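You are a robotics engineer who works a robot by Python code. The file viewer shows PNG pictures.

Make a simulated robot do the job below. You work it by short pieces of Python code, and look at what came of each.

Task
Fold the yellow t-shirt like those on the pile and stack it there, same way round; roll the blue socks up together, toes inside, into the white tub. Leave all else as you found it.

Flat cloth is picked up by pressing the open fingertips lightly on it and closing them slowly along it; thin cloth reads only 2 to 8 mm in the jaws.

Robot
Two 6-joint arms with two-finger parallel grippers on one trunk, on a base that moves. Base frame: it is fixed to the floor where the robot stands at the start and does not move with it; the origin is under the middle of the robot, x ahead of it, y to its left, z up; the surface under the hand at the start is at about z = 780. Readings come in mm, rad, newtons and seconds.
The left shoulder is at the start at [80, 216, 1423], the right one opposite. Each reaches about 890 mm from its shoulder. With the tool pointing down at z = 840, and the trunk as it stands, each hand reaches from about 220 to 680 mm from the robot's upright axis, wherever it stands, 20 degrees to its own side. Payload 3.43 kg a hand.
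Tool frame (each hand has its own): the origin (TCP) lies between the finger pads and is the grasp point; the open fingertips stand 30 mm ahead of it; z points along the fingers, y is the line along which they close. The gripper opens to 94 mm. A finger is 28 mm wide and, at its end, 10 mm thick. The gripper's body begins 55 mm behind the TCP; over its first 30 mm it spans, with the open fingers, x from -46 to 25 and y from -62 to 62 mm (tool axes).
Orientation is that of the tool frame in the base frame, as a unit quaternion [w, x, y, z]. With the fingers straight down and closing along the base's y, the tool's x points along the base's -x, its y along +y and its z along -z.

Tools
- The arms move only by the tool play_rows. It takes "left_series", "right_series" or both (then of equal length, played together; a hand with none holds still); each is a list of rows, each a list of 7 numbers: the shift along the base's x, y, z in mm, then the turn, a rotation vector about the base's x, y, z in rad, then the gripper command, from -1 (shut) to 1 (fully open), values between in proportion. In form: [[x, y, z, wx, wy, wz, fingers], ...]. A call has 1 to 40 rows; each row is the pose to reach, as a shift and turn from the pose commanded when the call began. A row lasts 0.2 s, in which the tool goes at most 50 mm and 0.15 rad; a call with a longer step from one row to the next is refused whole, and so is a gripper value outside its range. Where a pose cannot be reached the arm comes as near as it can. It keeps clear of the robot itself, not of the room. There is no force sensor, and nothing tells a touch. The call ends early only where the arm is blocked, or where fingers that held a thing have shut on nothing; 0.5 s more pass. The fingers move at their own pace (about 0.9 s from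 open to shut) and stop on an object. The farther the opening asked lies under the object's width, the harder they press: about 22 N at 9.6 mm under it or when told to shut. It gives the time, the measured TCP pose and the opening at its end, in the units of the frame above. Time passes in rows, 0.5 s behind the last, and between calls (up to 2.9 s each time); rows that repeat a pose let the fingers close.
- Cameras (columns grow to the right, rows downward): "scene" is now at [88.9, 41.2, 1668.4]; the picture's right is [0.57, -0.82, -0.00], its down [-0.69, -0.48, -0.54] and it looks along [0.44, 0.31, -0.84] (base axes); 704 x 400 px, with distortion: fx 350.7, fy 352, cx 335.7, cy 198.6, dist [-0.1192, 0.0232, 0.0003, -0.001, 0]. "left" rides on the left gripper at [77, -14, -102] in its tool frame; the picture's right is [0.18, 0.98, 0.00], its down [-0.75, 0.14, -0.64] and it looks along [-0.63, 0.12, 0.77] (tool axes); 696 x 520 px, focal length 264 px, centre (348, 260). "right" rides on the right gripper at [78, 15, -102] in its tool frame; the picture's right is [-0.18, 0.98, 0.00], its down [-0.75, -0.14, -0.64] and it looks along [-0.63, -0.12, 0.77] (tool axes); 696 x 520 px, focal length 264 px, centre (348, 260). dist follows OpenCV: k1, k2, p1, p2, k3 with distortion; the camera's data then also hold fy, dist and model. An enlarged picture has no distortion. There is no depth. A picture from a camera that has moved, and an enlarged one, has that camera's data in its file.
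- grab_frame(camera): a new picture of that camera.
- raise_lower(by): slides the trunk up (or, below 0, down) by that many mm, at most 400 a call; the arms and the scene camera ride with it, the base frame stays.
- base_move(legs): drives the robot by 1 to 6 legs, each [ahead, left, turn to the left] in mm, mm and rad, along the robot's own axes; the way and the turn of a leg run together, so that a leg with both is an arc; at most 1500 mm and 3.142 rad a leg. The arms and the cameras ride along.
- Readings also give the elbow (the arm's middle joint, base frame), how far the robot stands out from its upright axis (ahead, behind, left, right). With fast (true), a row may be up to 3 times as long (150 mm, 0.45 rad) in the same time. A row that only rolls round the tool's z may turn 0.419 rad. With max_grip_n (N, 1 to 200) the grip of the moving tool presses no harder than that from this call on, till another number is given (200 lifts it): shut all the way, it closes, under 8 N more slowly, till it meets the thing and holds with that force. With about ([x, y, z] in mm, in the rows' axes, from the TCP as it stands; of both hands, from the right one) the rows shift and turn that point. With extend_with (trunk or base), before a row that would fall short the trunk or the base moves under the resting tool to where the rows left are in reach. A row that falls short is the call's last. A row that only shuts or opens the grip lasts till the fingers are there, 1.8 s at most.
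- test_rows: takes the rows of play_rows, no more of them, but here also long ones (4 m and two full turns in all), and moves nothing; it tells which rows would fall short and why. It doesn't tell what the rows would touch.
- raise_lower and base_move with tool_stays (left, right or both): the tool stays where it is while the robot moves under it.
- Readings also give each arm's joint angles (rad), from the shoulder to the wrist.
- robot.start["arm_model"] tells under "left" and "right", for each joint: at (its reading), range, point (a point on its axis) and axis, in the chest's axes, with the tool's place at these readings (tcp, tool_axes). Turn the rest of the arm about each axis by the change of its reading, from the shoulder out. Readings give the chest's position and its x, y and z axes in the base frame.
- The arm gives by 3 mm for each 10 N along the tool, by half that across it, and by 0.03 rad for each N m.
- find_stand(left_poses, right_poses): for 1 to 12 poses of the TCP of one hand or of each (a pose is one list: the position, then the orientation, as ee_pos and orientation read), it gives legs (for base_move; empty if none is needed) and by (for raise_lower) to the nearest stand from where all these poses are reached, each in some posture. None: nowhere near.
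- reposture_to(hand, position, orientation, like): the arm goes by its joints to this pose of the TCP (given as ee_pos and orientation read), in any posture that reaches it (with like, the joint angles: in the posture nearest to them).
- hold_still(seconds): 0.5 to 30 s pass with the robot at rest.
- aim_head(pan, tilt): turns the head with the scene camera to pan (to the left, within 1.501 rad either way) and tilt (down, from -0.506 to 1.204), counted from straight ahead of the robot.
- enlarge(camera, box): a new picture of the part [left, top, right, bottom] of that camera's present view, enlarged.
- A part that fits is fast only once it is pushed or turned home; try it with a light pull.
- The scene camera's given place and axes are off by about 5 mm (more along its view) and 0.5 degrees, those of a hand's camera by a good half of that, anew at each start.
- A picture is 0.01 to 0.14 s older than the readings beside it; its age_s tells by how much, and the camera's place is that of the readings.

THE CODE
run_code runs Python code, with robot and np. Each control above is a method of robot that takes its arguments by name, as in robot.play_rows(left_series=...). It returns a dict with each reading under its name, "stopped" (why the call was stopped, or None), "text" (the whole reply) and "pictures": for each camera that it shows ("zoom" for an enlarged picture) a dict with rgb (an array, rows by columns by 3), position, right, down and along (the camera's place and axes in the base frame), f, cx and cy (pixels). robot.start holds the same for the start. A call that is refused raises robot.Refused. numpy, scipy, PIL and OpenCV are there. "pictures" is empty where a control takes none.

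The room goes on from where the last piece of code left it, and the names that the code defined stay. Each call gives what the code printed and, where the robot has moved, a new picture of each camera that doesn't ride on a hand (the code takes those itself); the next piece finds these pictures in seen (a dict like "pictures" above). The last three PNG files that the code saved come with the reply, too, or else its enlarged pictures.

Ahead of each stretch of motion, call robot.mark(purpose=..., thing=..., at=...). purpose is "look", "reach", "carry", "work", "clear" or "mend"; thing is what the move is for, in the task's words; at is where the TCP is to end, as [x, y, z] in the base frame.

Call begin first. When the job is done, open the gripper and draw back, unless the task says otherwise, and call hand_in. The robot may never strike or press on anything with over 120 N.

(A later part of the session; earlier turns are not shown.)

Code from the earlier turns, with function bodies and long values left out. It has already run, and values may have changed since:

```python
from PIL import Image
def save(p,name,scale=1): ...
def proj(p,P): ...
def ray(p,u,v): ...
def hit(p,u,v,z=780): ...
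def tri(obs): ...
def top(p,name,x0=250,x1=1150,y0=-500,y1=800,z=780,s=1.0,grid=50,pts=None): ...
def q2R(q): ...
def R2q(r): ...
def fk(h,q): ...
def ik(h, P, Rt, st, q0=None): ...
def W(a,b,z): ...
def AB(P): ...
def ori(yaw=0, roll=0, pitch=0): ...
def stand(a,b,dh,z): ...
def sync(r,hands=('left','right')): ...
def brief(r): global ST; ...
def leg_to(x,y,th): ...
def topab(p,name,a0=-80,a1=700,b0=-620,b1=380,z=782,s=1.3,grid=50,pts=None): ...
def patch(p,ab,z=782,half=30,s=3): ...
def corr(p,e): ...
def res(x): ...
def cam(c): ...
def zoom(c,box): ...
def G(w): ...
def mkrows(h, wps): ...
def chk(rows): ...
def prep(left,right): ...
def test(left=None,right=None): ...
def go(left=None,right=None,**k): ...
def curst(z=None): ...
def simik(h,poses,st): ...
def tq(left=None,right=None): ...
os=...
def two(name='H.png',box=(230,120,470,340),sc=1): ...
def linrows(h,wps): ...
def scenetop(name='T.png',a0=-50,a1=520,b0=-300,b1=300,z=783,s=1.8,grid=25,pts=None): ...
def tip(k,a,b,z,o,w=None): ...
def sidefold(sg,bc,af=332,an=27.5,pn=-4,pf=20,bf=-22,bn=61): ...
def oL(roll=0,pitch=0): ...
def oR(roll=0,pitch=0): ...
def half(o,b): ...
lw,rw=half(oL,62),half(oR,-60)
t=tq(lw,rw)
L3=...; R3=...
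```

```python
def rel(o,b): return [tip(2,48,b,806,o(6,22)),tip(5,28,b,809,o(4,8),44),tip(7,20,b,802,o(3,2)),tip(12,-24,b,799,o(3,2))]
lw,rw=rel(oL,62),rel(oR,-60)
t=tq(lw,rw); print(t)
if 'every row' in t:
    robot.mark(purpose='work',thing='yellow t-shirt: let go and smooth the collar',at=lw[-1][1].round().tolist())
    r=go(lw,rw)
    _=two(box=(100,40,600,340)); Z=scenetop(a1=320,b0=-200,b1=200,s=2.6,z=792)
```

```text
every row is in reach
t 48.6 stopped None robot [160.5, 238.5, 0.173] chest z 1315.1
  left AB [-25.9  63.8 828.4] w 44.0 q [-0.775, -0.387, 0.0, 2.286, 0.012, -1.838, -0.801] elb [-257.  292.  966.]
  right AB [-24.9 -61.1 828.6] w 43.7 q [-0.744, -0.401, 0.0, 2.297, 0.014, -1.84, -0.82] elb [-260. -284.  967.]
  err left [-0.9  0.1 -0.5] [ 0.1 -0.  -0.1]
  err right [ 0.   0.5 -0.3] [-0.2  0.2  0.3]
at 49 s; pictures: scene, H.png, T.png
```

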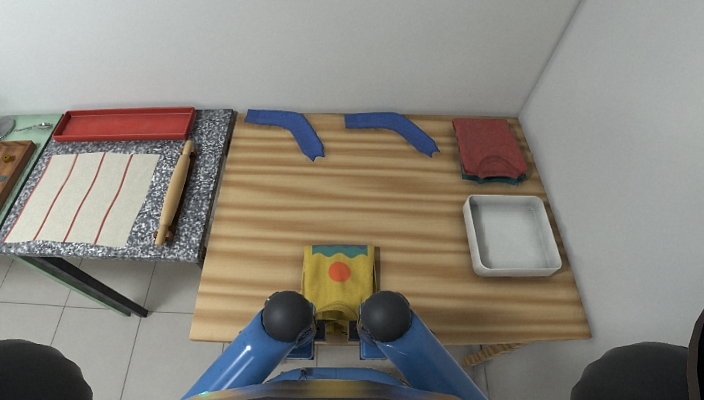

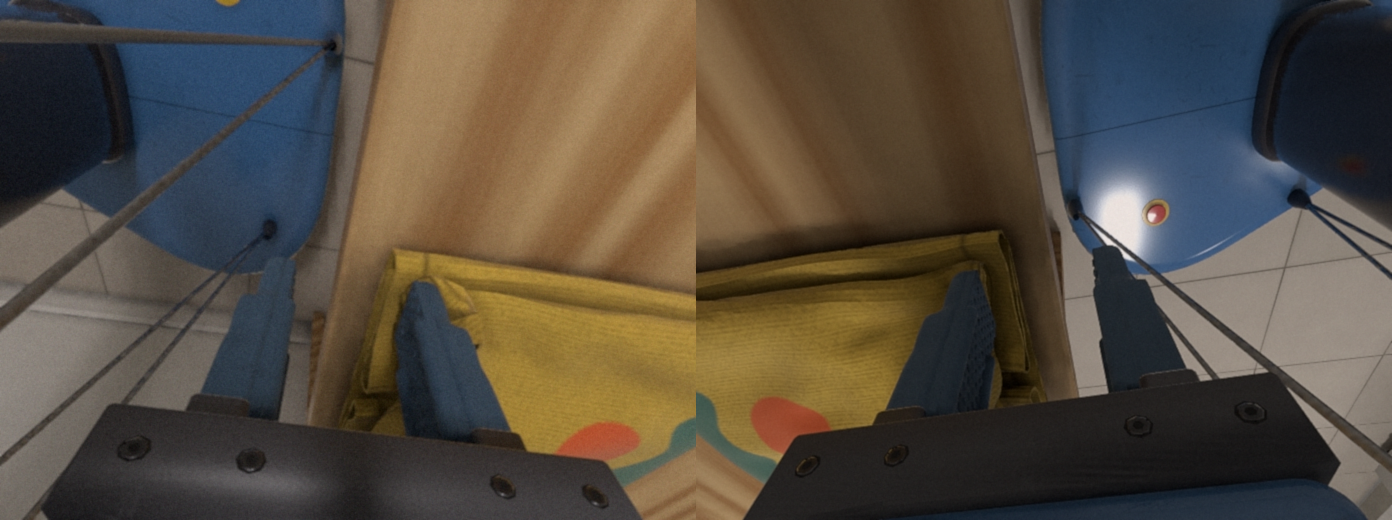

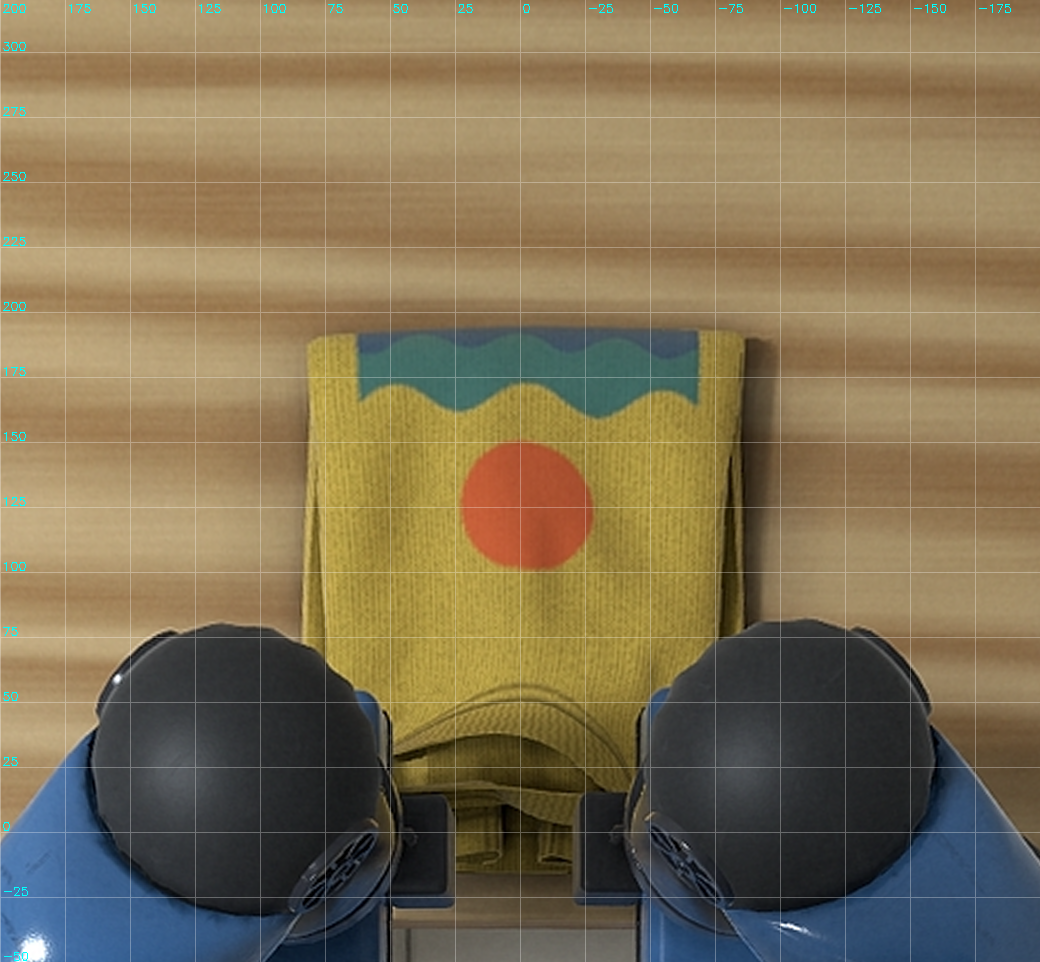

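```python
a=zoom('left',(330,170,480,320)); b=zoom('right',(220,170,370,320))
Image.fromarray(np.hstack([a['rgb'],b['rgb']]).astype(np.uint8)).save('H.png')
Zc=zoom('scene',(295,285,385,345)); save(Zc,'Zc.png',1.6)
topab(cam('left'),'t1.png',-50,110,-10,110,795,5,10); topab(cam('right'),'t2.png',-50,110,-110,10,795,5,10)
Image.fromarray(np.hstack([np.array(Image.open('t1.png')),np.array(Image.open('t2.png'))])).save('TT.png'); os.remove('t1.png'); os.remove('t2.png')
```

```text
at 49 s; pictures: H.png, Zc.png, TT.png
```

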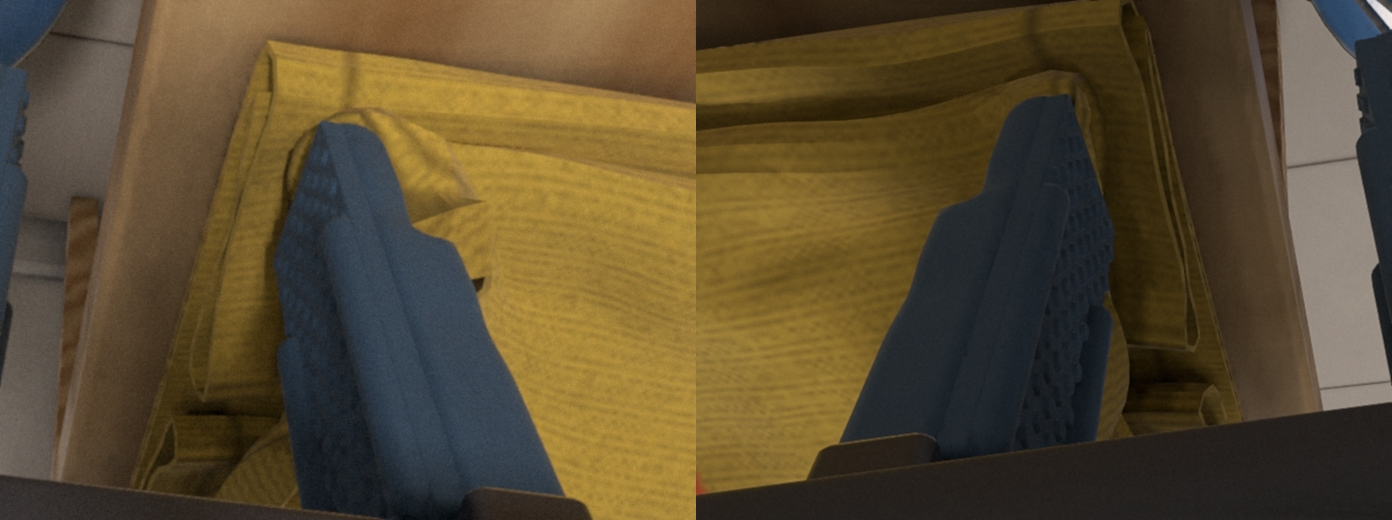

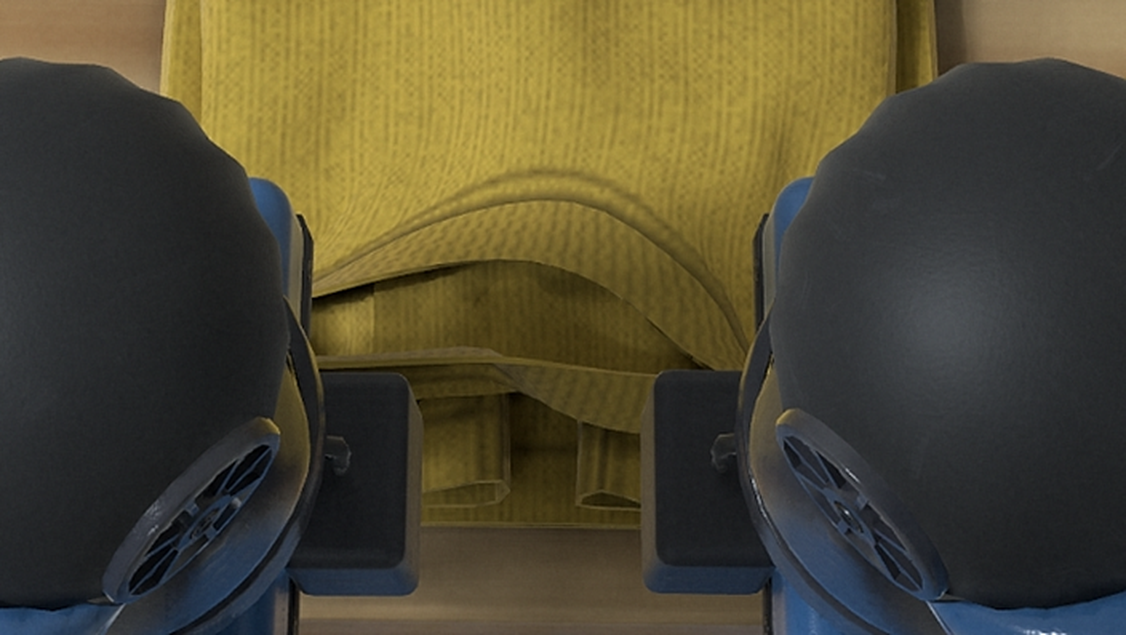

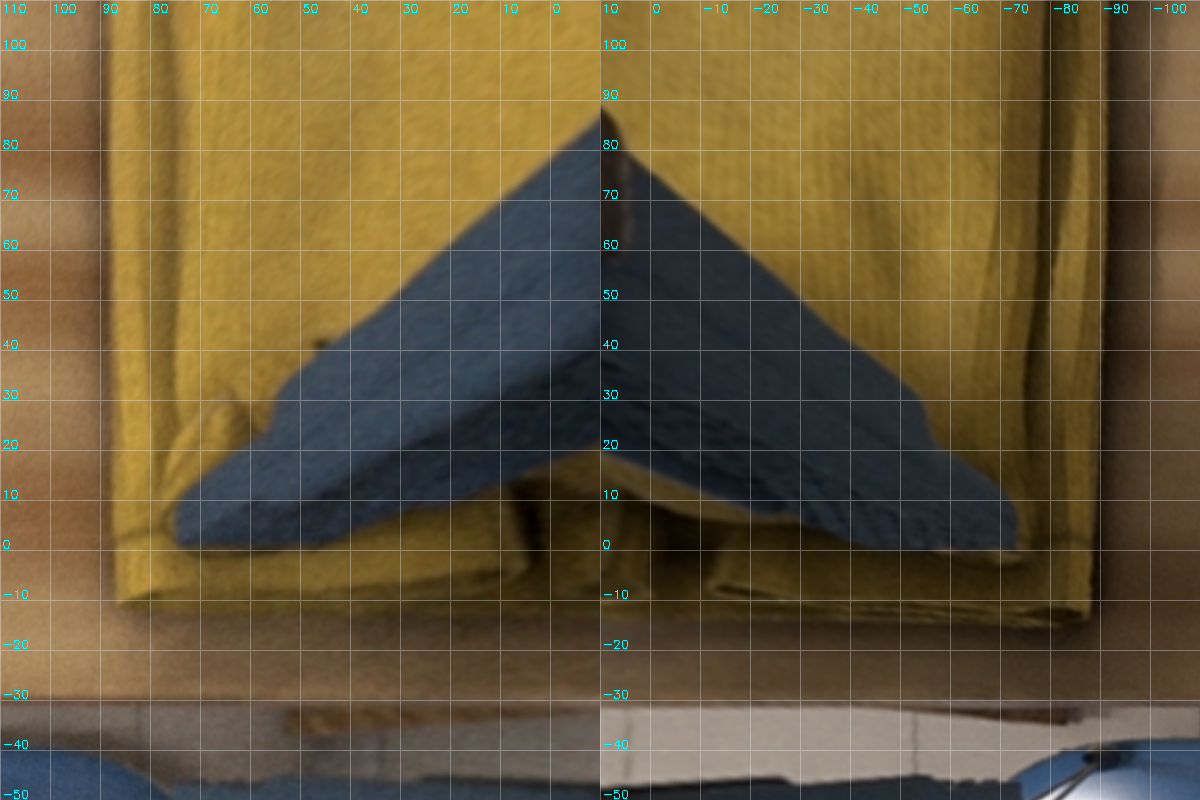

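```python
lw=[tip(2,-18,61,816,oL(3,0),54),tip(5,14,59,815,oL(2,-5),64),tip(7,17,59,798.5,oL(2,-6)),tip(10,-14,59,798.5,oL(2,-6)),tip(14,-48,59,799,oL(2,-5))]
rw=[tip(3,-22,-60,798,oR(3,2)),tip(6,-21,-60,787.5,oR(3,1))]
t=tq(lw,rw); print(t)
if 'every row' in t:
    robot.mark(purpose='mend',thing='yellow t-shirt: turn the left shoulder out flat',at=lw[-1][1].round().tolist())
    r=go(lw,rw)
    _=two(box=(200,120,560,340)); Z=scenetop(a1=320,b0=-200,b1=200,s=2.6,z=792)
```

```text
left hand would fall short: row 5, 6 (row 5: joint 5 at its end (1 is at the shoulder); short by 9.0 mm and 0.035 rad; another posture of the arm reaches the last pose; w
at 49 s; pictures: scene
```

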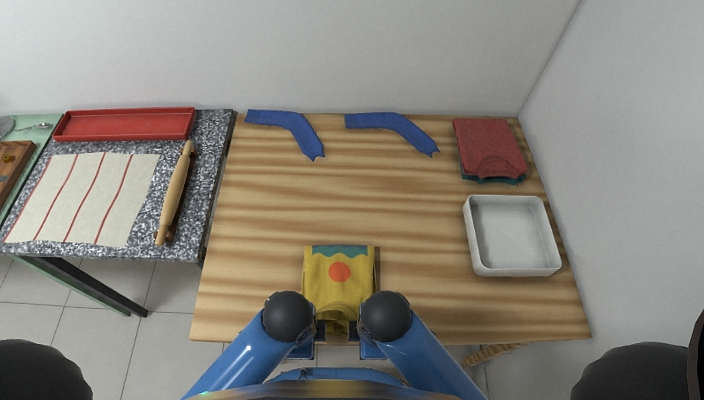

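```python
lw=[tip(2,-18,61,815,oL(4,2),54),tip(5,13,59,814,oL(4,0),66),tip(7,16,59,797.5,oL(4,-3)),tip(10,-14,59,797.5,oL(4,-3)),tip(14,-49,59,798,oL(4,-3))]
t=tq(lw,rw); print(t)
if 'every row' in t:
    robot.mark(purpose='mend',thing='yellow t-shirt: turn the left shoulder out flat',at=lw[-1][1].round().tolist())
    r=go(lw,rw)
    _=two(box=(200,120,560,340)); Z=scenetop(a1=320,b0=-200,b1=200,s=2.6,z=792)
```

```text
every row is in reach
t 51.9 stopped None robot [160.5, 238.5, 0.173] chest z 1315.2
  left AB [-48.1  61.5 827.5] w 65.6 q [-0.784, -0.4, 0.0, 2.29, 0.089, -1.88, -0.764] elb [-260.  295.  967.]
  right AB [-21.2 -61.5 818.5] w 43.7 q [-0.721, -0.393, 0.0, 2.258, 0.024, -1.82, -0.84] elb [-260. -281.  966.]
  err left [-0.7  0.3 -0.4] [ 0.1  0.  -0.1]
  err right [0.4 0.1 1. ] [-0.2 -0.1  0.2]
at 52 s; pictures: scene, H.png, T.png
```

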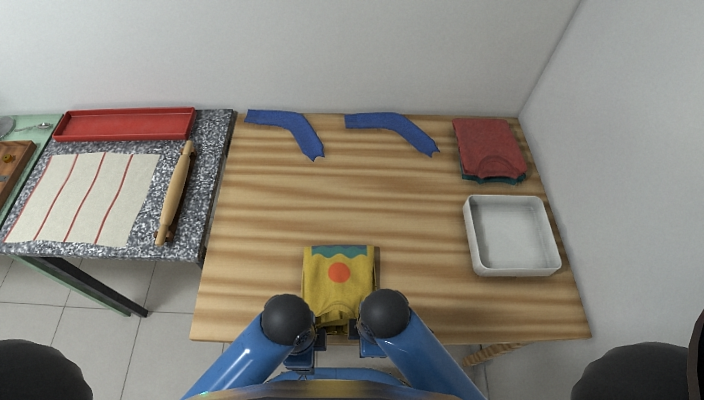

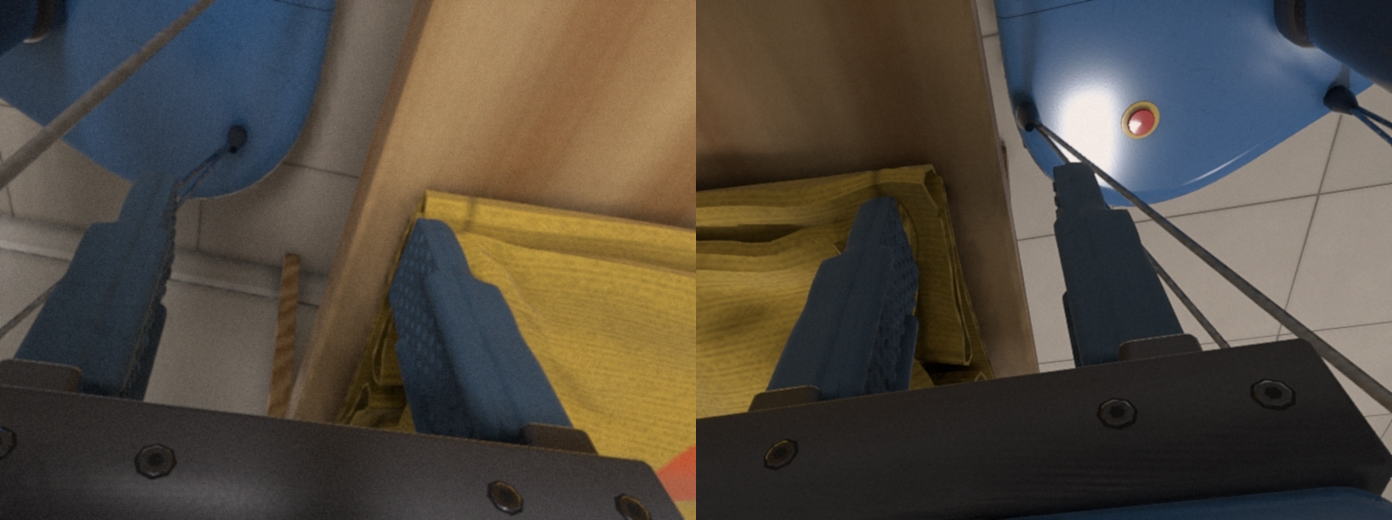

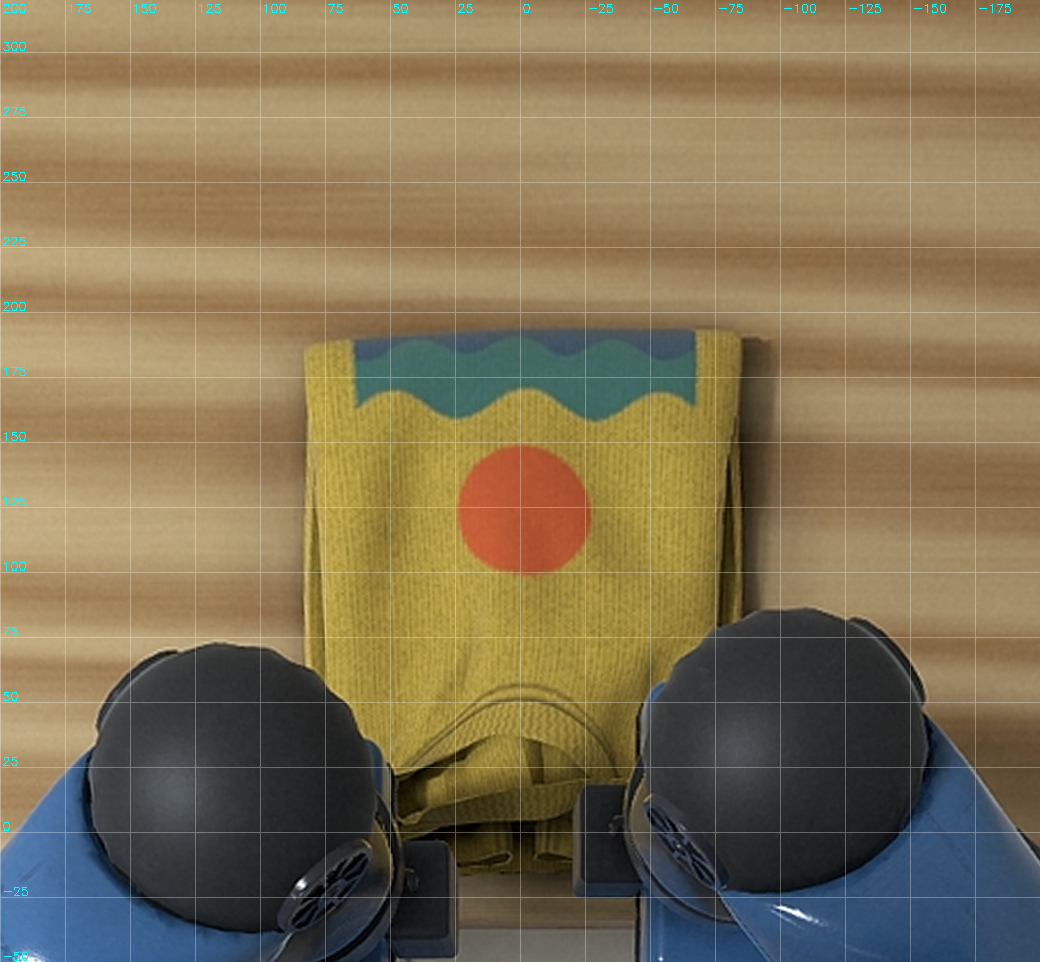

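```python
a=zoom('left',(330,170,480,320)); b=zoom('right',(220,170,370,320))
Image.fromarray(np.hstack([a['rgb'],b['rgb']]).astype(np.uint8)).save('H0.png')
lw=[tip(2,-46,60,816,oL(4,2),62),tip(6,6,62,818,oL(5,4),54)]
rw=[tip(2,-21,-60,812,oR(4,2),46),tip(6,6,-62,818,oR(5,4),54)]
t=tq(lw,rw); print(t)
if 'every row' in t:
    robot.mark(purpose='reach',thing='folded yellow t-shirt: collar end',at=lw[-1][1].round().tolist())
    r=go(lw,rw)
    _=two(box=(200,120,500,340)); Zc=zoom('scene',(295,285,385,345)); save(Zc,'Zc.png',1.6)
```

```text
every row is in reach
t 53.7 stopped None robot [160.5, 238.5, 0.173] chest z 1315.2
  left AB [  3.4  65.  847.5] w 55.6 q [-0.681, -0.333, 0.0, 2.307, 0.021, -1.874, -0.892] elb [-250.  272.  961.]
  right AB [  4.  -64.8 848.1] w 54.3 q [-0.637, -0.356, 0.0, 2.325, 0.03, -1.869, -0.927] elb [-254. -266.  963.]
  err left [-0.6  0.3 -0.3] [0.5 0.3 0. ]
  err right [ 0.1 -0.1  0.3] [-0.3  0.1  0.4]
at 55 s; pictures: scene, H0.png, H.png, Zc.png
```

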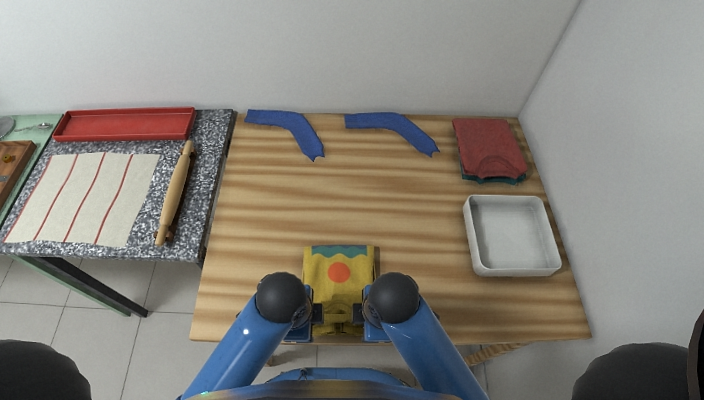

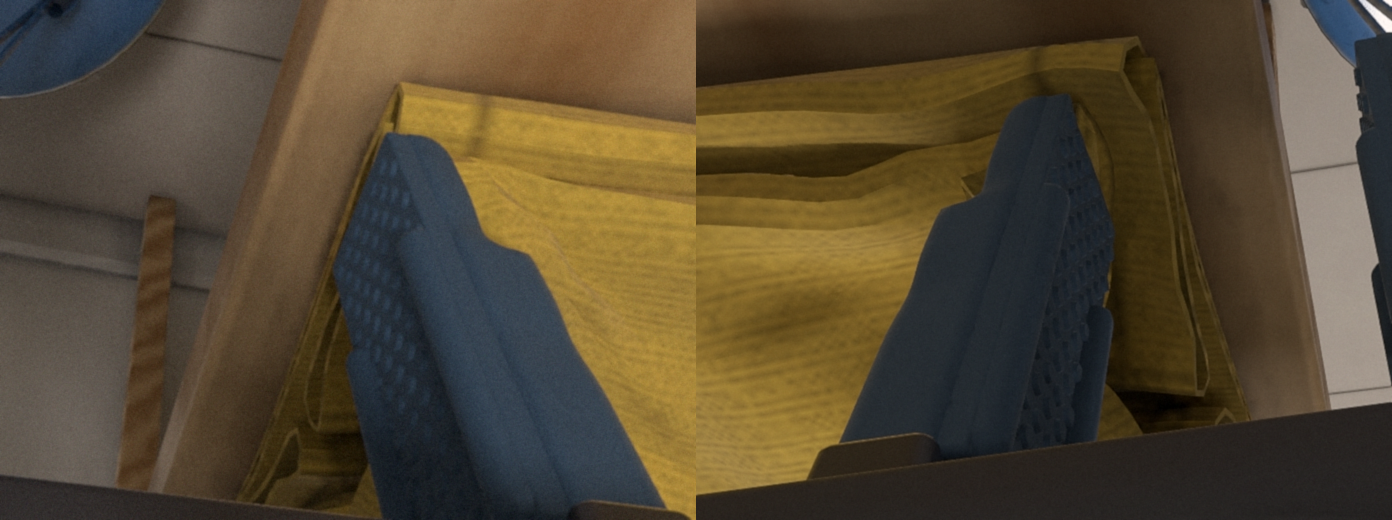

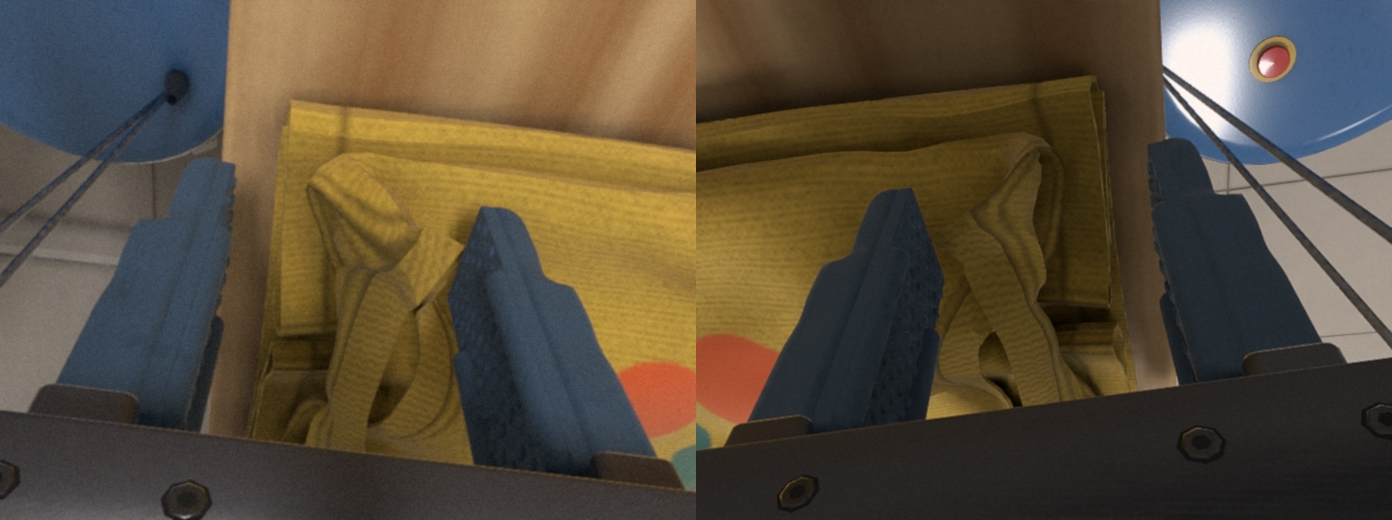

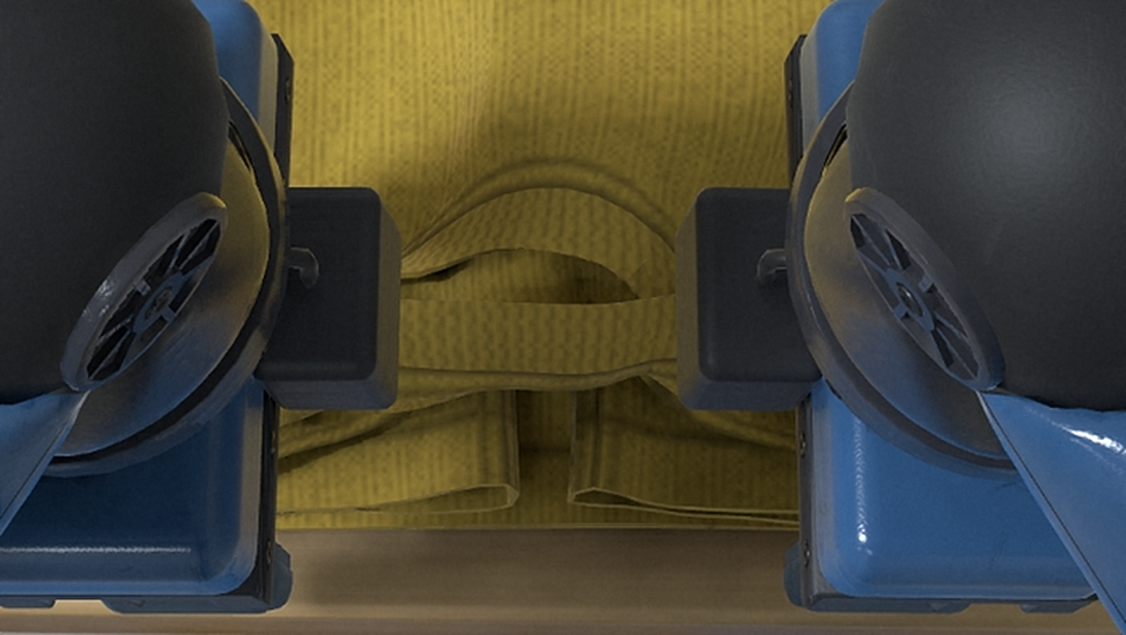

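```python
def sw(o,b): return [tip(1,11,b,815,o(5,1),54),tip(3,12,b,798,o(4,-2),54),tip(7,-16,b,797.5,o(4,-2),48),tip(11,-42,b,795,o(4,-2),36),tip(14,-58,b,792.5,o(4,-2),26)]
lw,rw=sw(oL,60),sw(oR,-59)
t=tq(lw,rw); print(t)
if 'every row' in t:
    robot.mark(purpose='mend',thing='yellow t-shirt: turn the collar edge out flat',at=lw[-1][1].round().tolist())
    r=go(lw,rw)
    _=two(box=(200,120,560,340)); Zc=zoom('scene',(295,285,385,355)); save(Zc,'Zc.png',1.6)
```

```text
every row is in reach
t 60.9 stopped None robot [160.5, 238.5, 0.173] chest z 1315.2
  left AB [-57.2  62.2 822.4] w 25.9 q [-0.827, -0.431, 0.0, 2.295, 0.075, -1.838, -0.73] elb [-264.  306.  971.]
  right AB [-56.9 -61.5 822.7] w 26.5 q [-0.798, -0.454, 0.0, 2.311, 0.073, -1.833, -0.752] elb [-269. -302.  973.]
  err left [-0.3  0.1 -0. ] [ 0.1  0.1 -0.1]
  err right [ 0.1 -0.4  0.3] [-0.3 -0.   0.4]
at 61 s; pictures: scene, H.png, Zc.png
```

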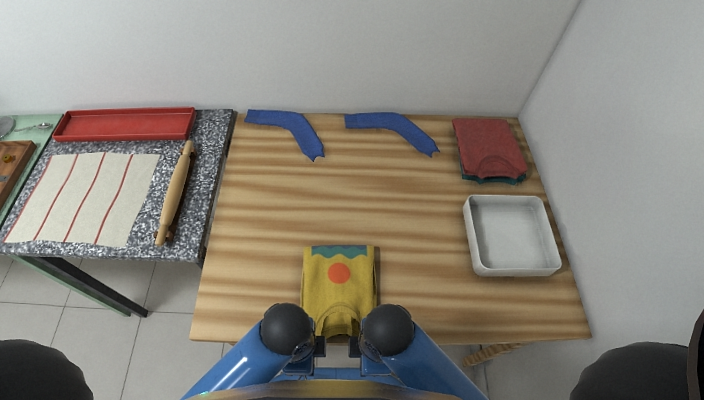

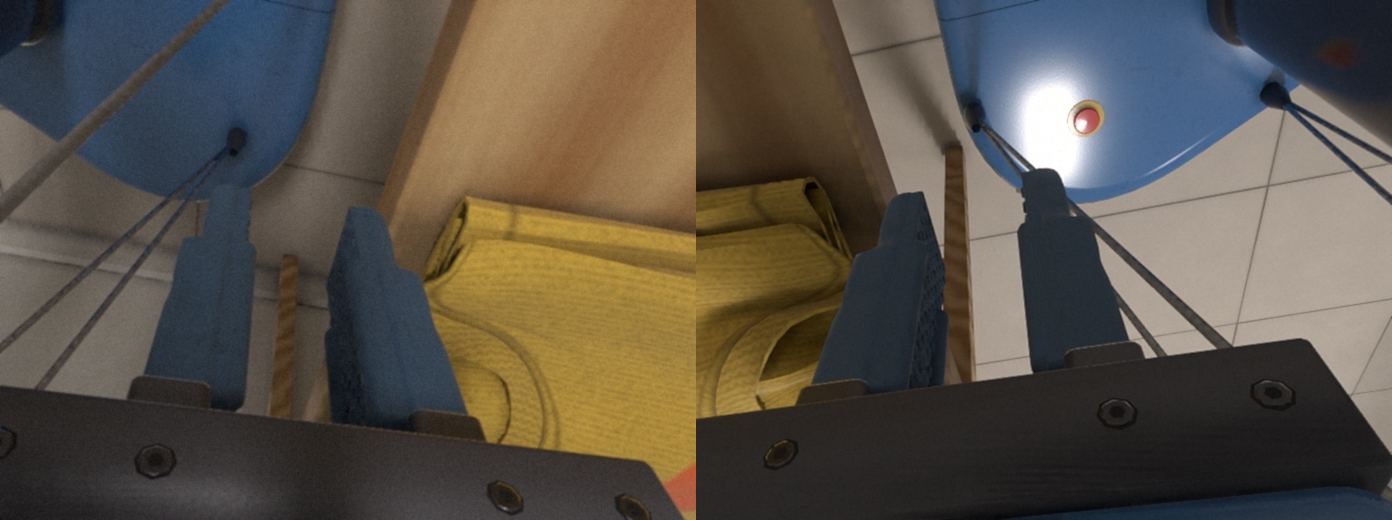

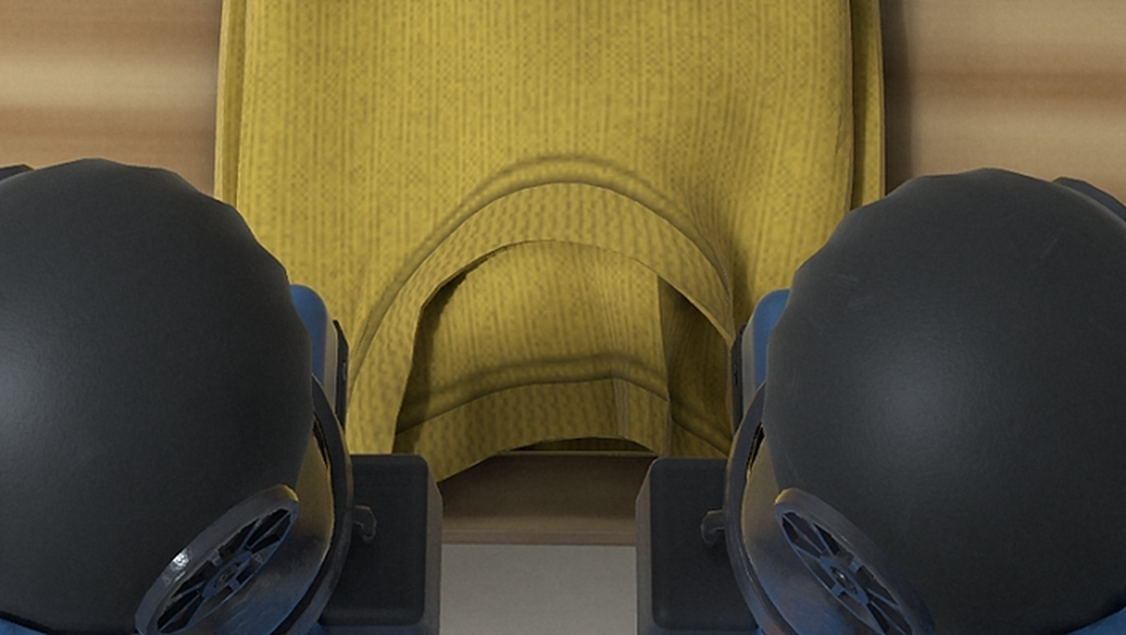

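```python
topab(cam('left'),'t1.png',-50,110,-10,110,792,5,10); topab(cam('right'),'t2.png',-50,110,-110,10,792,5,10)
Image.fromarray(np.hstack([np.array(Image.open('t1.png')),np.array(Image.open('t2.png'))])).save('TT.png'); os.remove('t1.png'); os.remove('t2.png')
Z7=scenetop('T.png',a0=80,a1=700,b0=-640,b1=-280,z=781.5,s=1.7)
save(Z7,'Z7.png',2)
```

```text
at 61 s; pictures: TT.png, T.png, Z7.png
```

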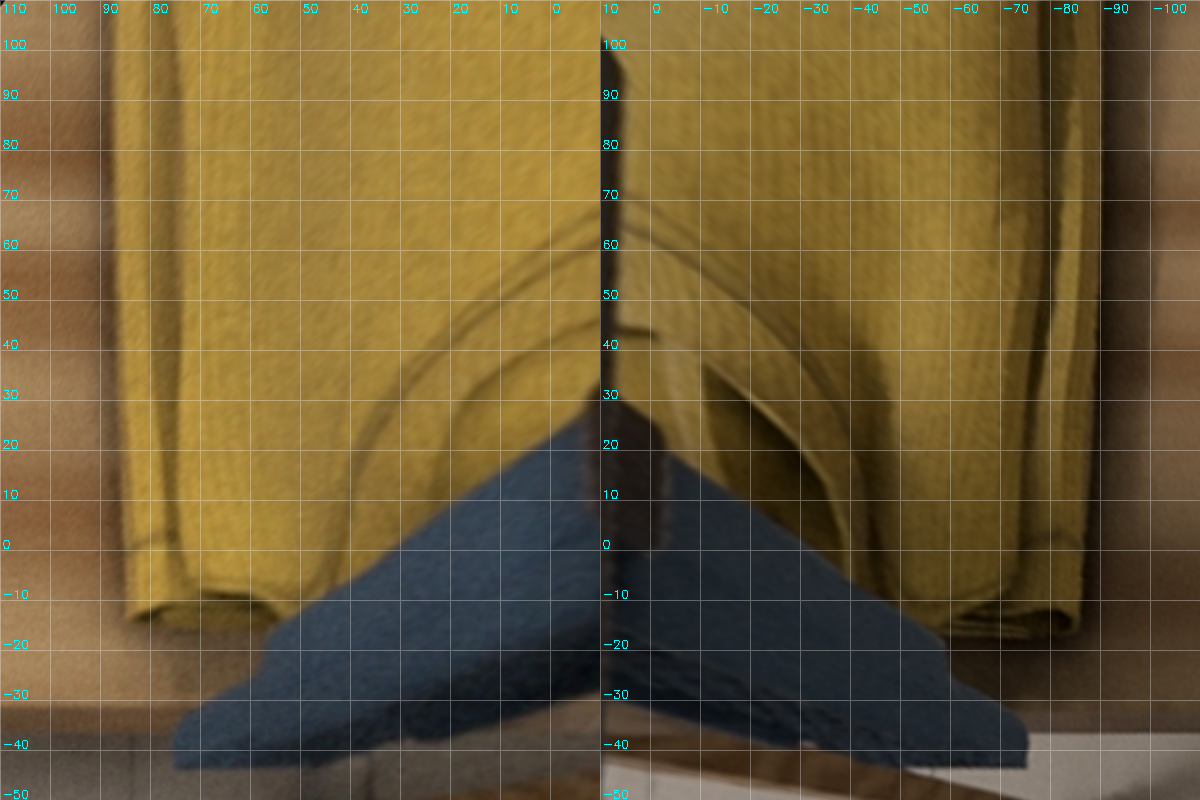

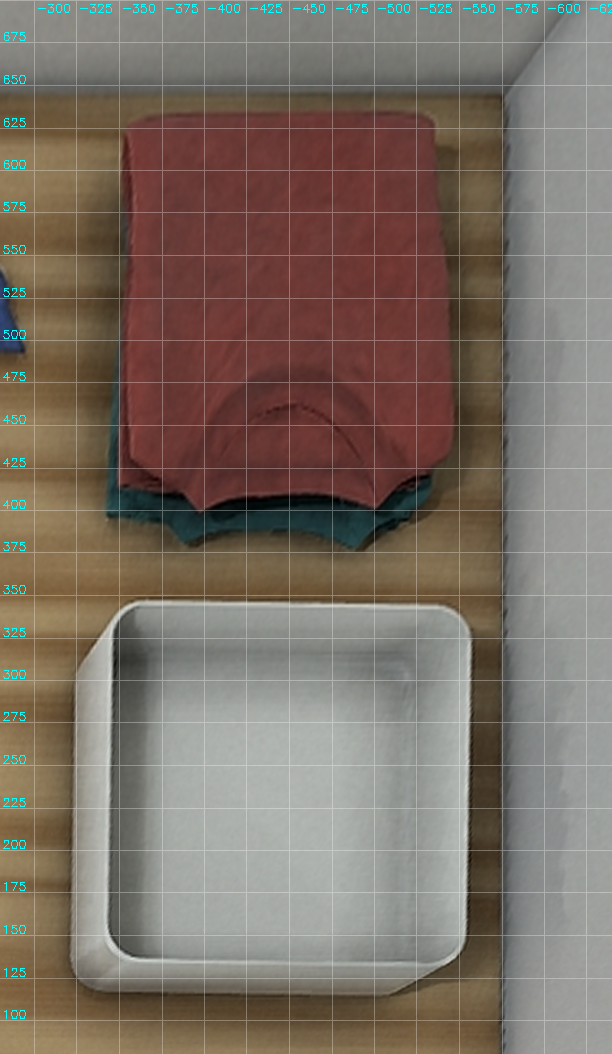

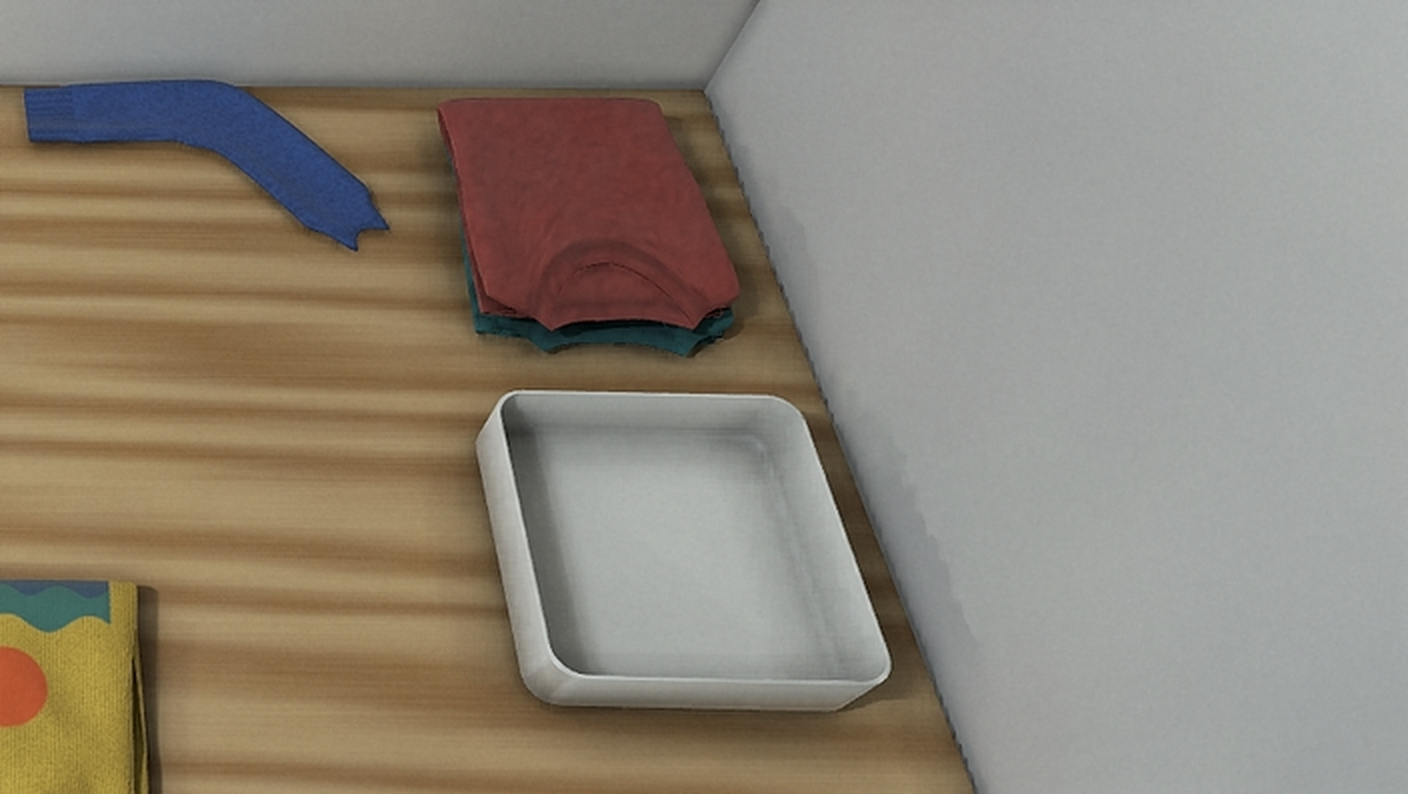

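```python
def dn(o,b): return [tip(2,-54,b,812,o(4,1),34),tip(6,8,b,817,o(4,2),46),tip(8,18,b,806,o(4,1),46),tip(11,18,b,785.3,o(4,1),46)]
lw,rw=dn(oL,63),dn(oR,-63)
t=tq(lw,rw); print(t)
if 'every row' in t:
    robot.mark(purpose='reach',thing='folded yellow t-shirt: collar end',at=lw[-1][1].round().tolist())
    r=go(lw,rw)
    _=two('H0.png',box=(200,120,500,340))
```

```text
every row is in reach
t 63.5 stopped None robot [160.5, 238.5, 0.173] chest z 1315.4
  left AB [ 16.7  64.8 817.9] w 46.2 q [-0.628, -0.293, 0.0, 2.183, 0.044, -1.836, -0.935] elb [-240.  260.  958.]
  right AB [ 17.9 -64.8 818.1] w 46.4 q [-0.585, -0.316, 0.0, 2.201, 0.051, -1.827, -0.974] elb [-245. -254.  960.]
  err left [-0.7 -0.4  2.7] [ 0.3 -0.   0.1]
  err right [0.4 0.4 2.9] [ 0.2 -0.2  0.4]
at 64 s; pictures: scene, H0.png
```

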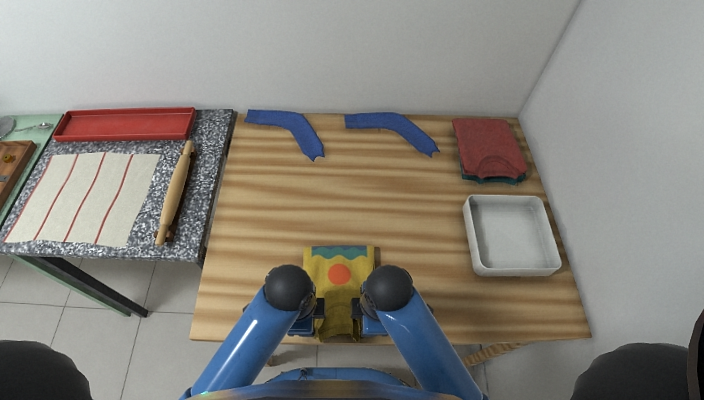

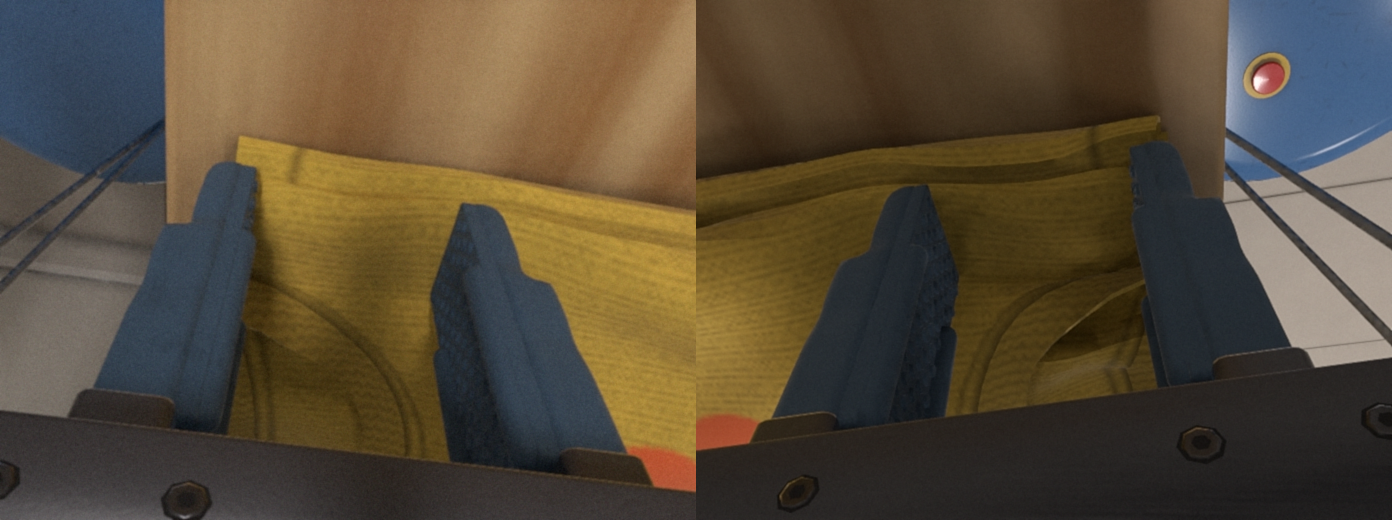

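```python
robot.mark(purpose='work',thing='folded yellow t-shirt: pinch all layers',at=W(35,65,816).round().tolist())
def cl(o,b): return [tip(1,20,b,785.6,o(4,1),39),tip(5,34,b,785.8,o(4,1),11),tip(6,35,b,785.8,o(4,1),0),tip(7,35,b,785.8,o(4,1),0)]
r=go(linrows('left',cl(oL,63)),linrows('right',cl(oR,-63)))
_=two(box=(260,130,440,290)); Z=scenetop(a1=320,b0=-200,b1=200,s=2.2,z=792)
```

```text
t 65.4 stopped None robot [160.5, 238.5, 0.173] chest z 1315.2
  left AB [ 32.8  65.1 818. ] w 5.7 q [-0.586, -0.255, 0.0, 2.154, 0.054, -1.848, -0.979] elb [-231.  251.  955.]
  right AB [ 34.2 -64.7 818.2] w 5.7 q [-0.546, -0.276, 0.0, 2.169, 0.056, -1.84, -1.009] elb [-235. -244.  957.]
  err left [-1.6 -0.2  2.3] [ 0.   0.2 -0.2]
  err right [-0.4  0.3  2.5] [ 0.3 -0.1  0.4]
at 66 s; pictures: scene, H.png, T.png
```

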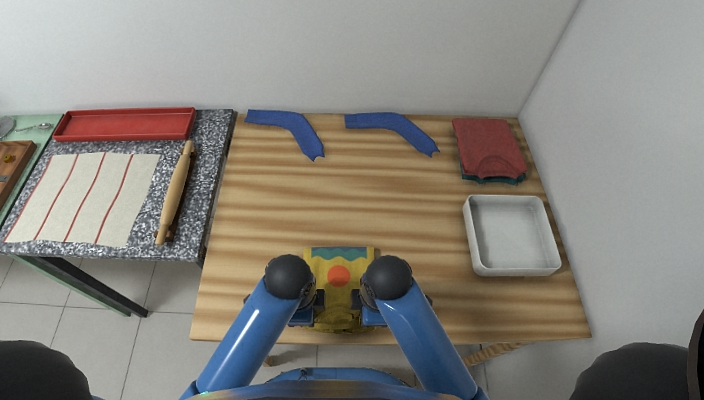

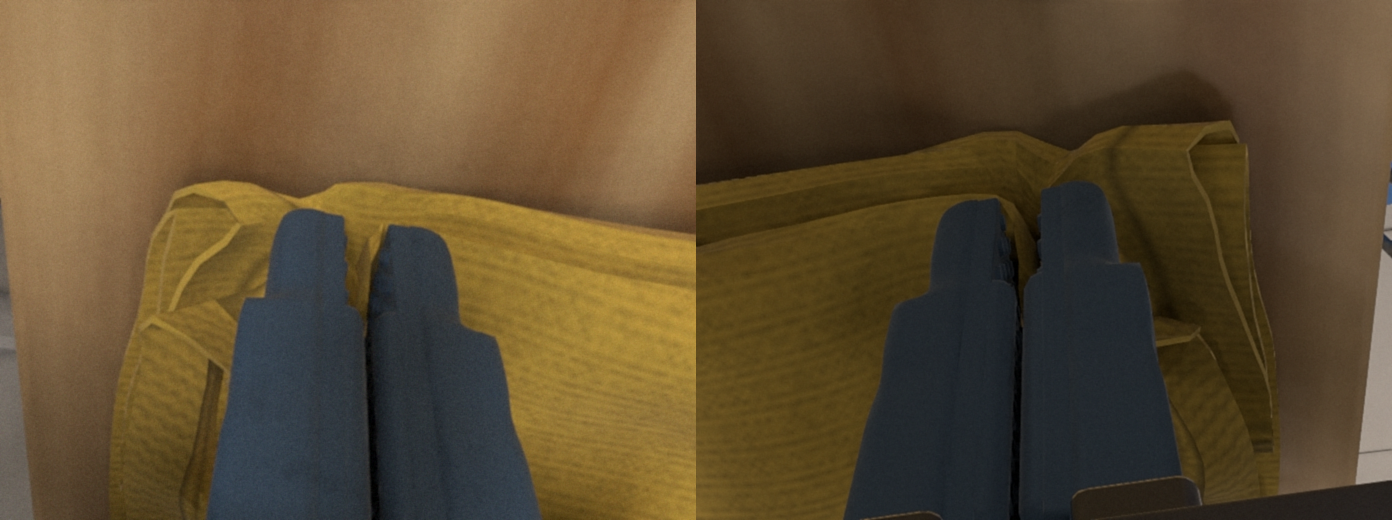

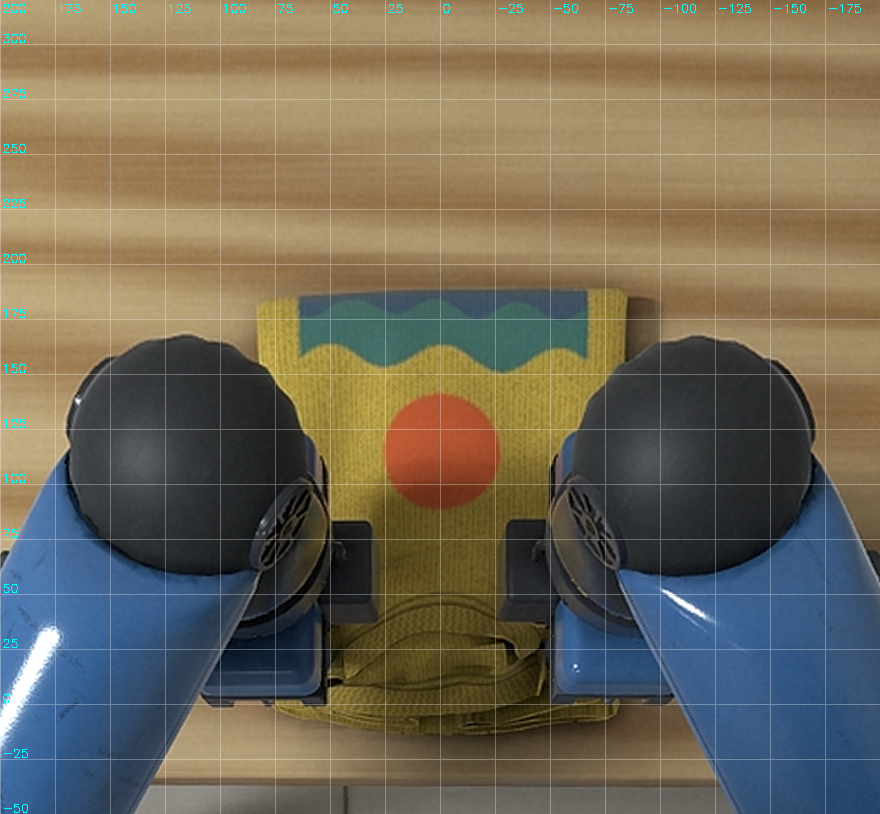

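```python
robot.mark(purpose='mend',thing='folded yellow t-shirt: grip anew through all layers',at=W(7,70,825).round().tolist())
def op(o,b,b2): return [tip(1,34,b,786.8,o(4,1),12),tip(6,15,b,786.8,o(4,1),48),tip(7,14,b,790,o(4,2),50),tip(9,10,b2,803,o(3,5),60),tip(10,9,b2,803,o(3,5.5),60)]
r=go(linrows('left',op(oL,63,68)),linrows('right',op(oR,-63,-69)))
_=two(box=(220,110,480,310))
topab(cam('left'),'t1.png',-50,110,-10,110,786,5,10); topab(cam('right'),'t2.png',-50,110,-110,10,786,5,10)
Image.fromarray(np.hstack([np.array(Image.open('t1.png')),np.array(Image.open('t2.png'))])).save('TT.png'); os.remove('t1.png'); os.remove('t2.png')
```

```text
t 67.9 stopped None robot [160.5, 238.5, 0.173] chest z 1315.1
  left AB [  6.   69.5 832.9] w 59.4 q [-0.696, -0.349, 0.0, 2.272, -0.024, -1.822, -0.89] elb [-253.  277.  962.]
  right AB [  6.8 -70.8 832.6] w 60.2 q [-0.651, -0.375, 0.0, 2.29, -0.019, -1.81, -0.925] elb [-259. -271.  964.]
  err left [-0.1 -0.1  0.1] [0.4 0.3 0.1]
  err right [ 0.7 -0.1 -0.2] [-0.2  0.   0.2]
at 68 s; pictures: scene, H.png, TT.png
```

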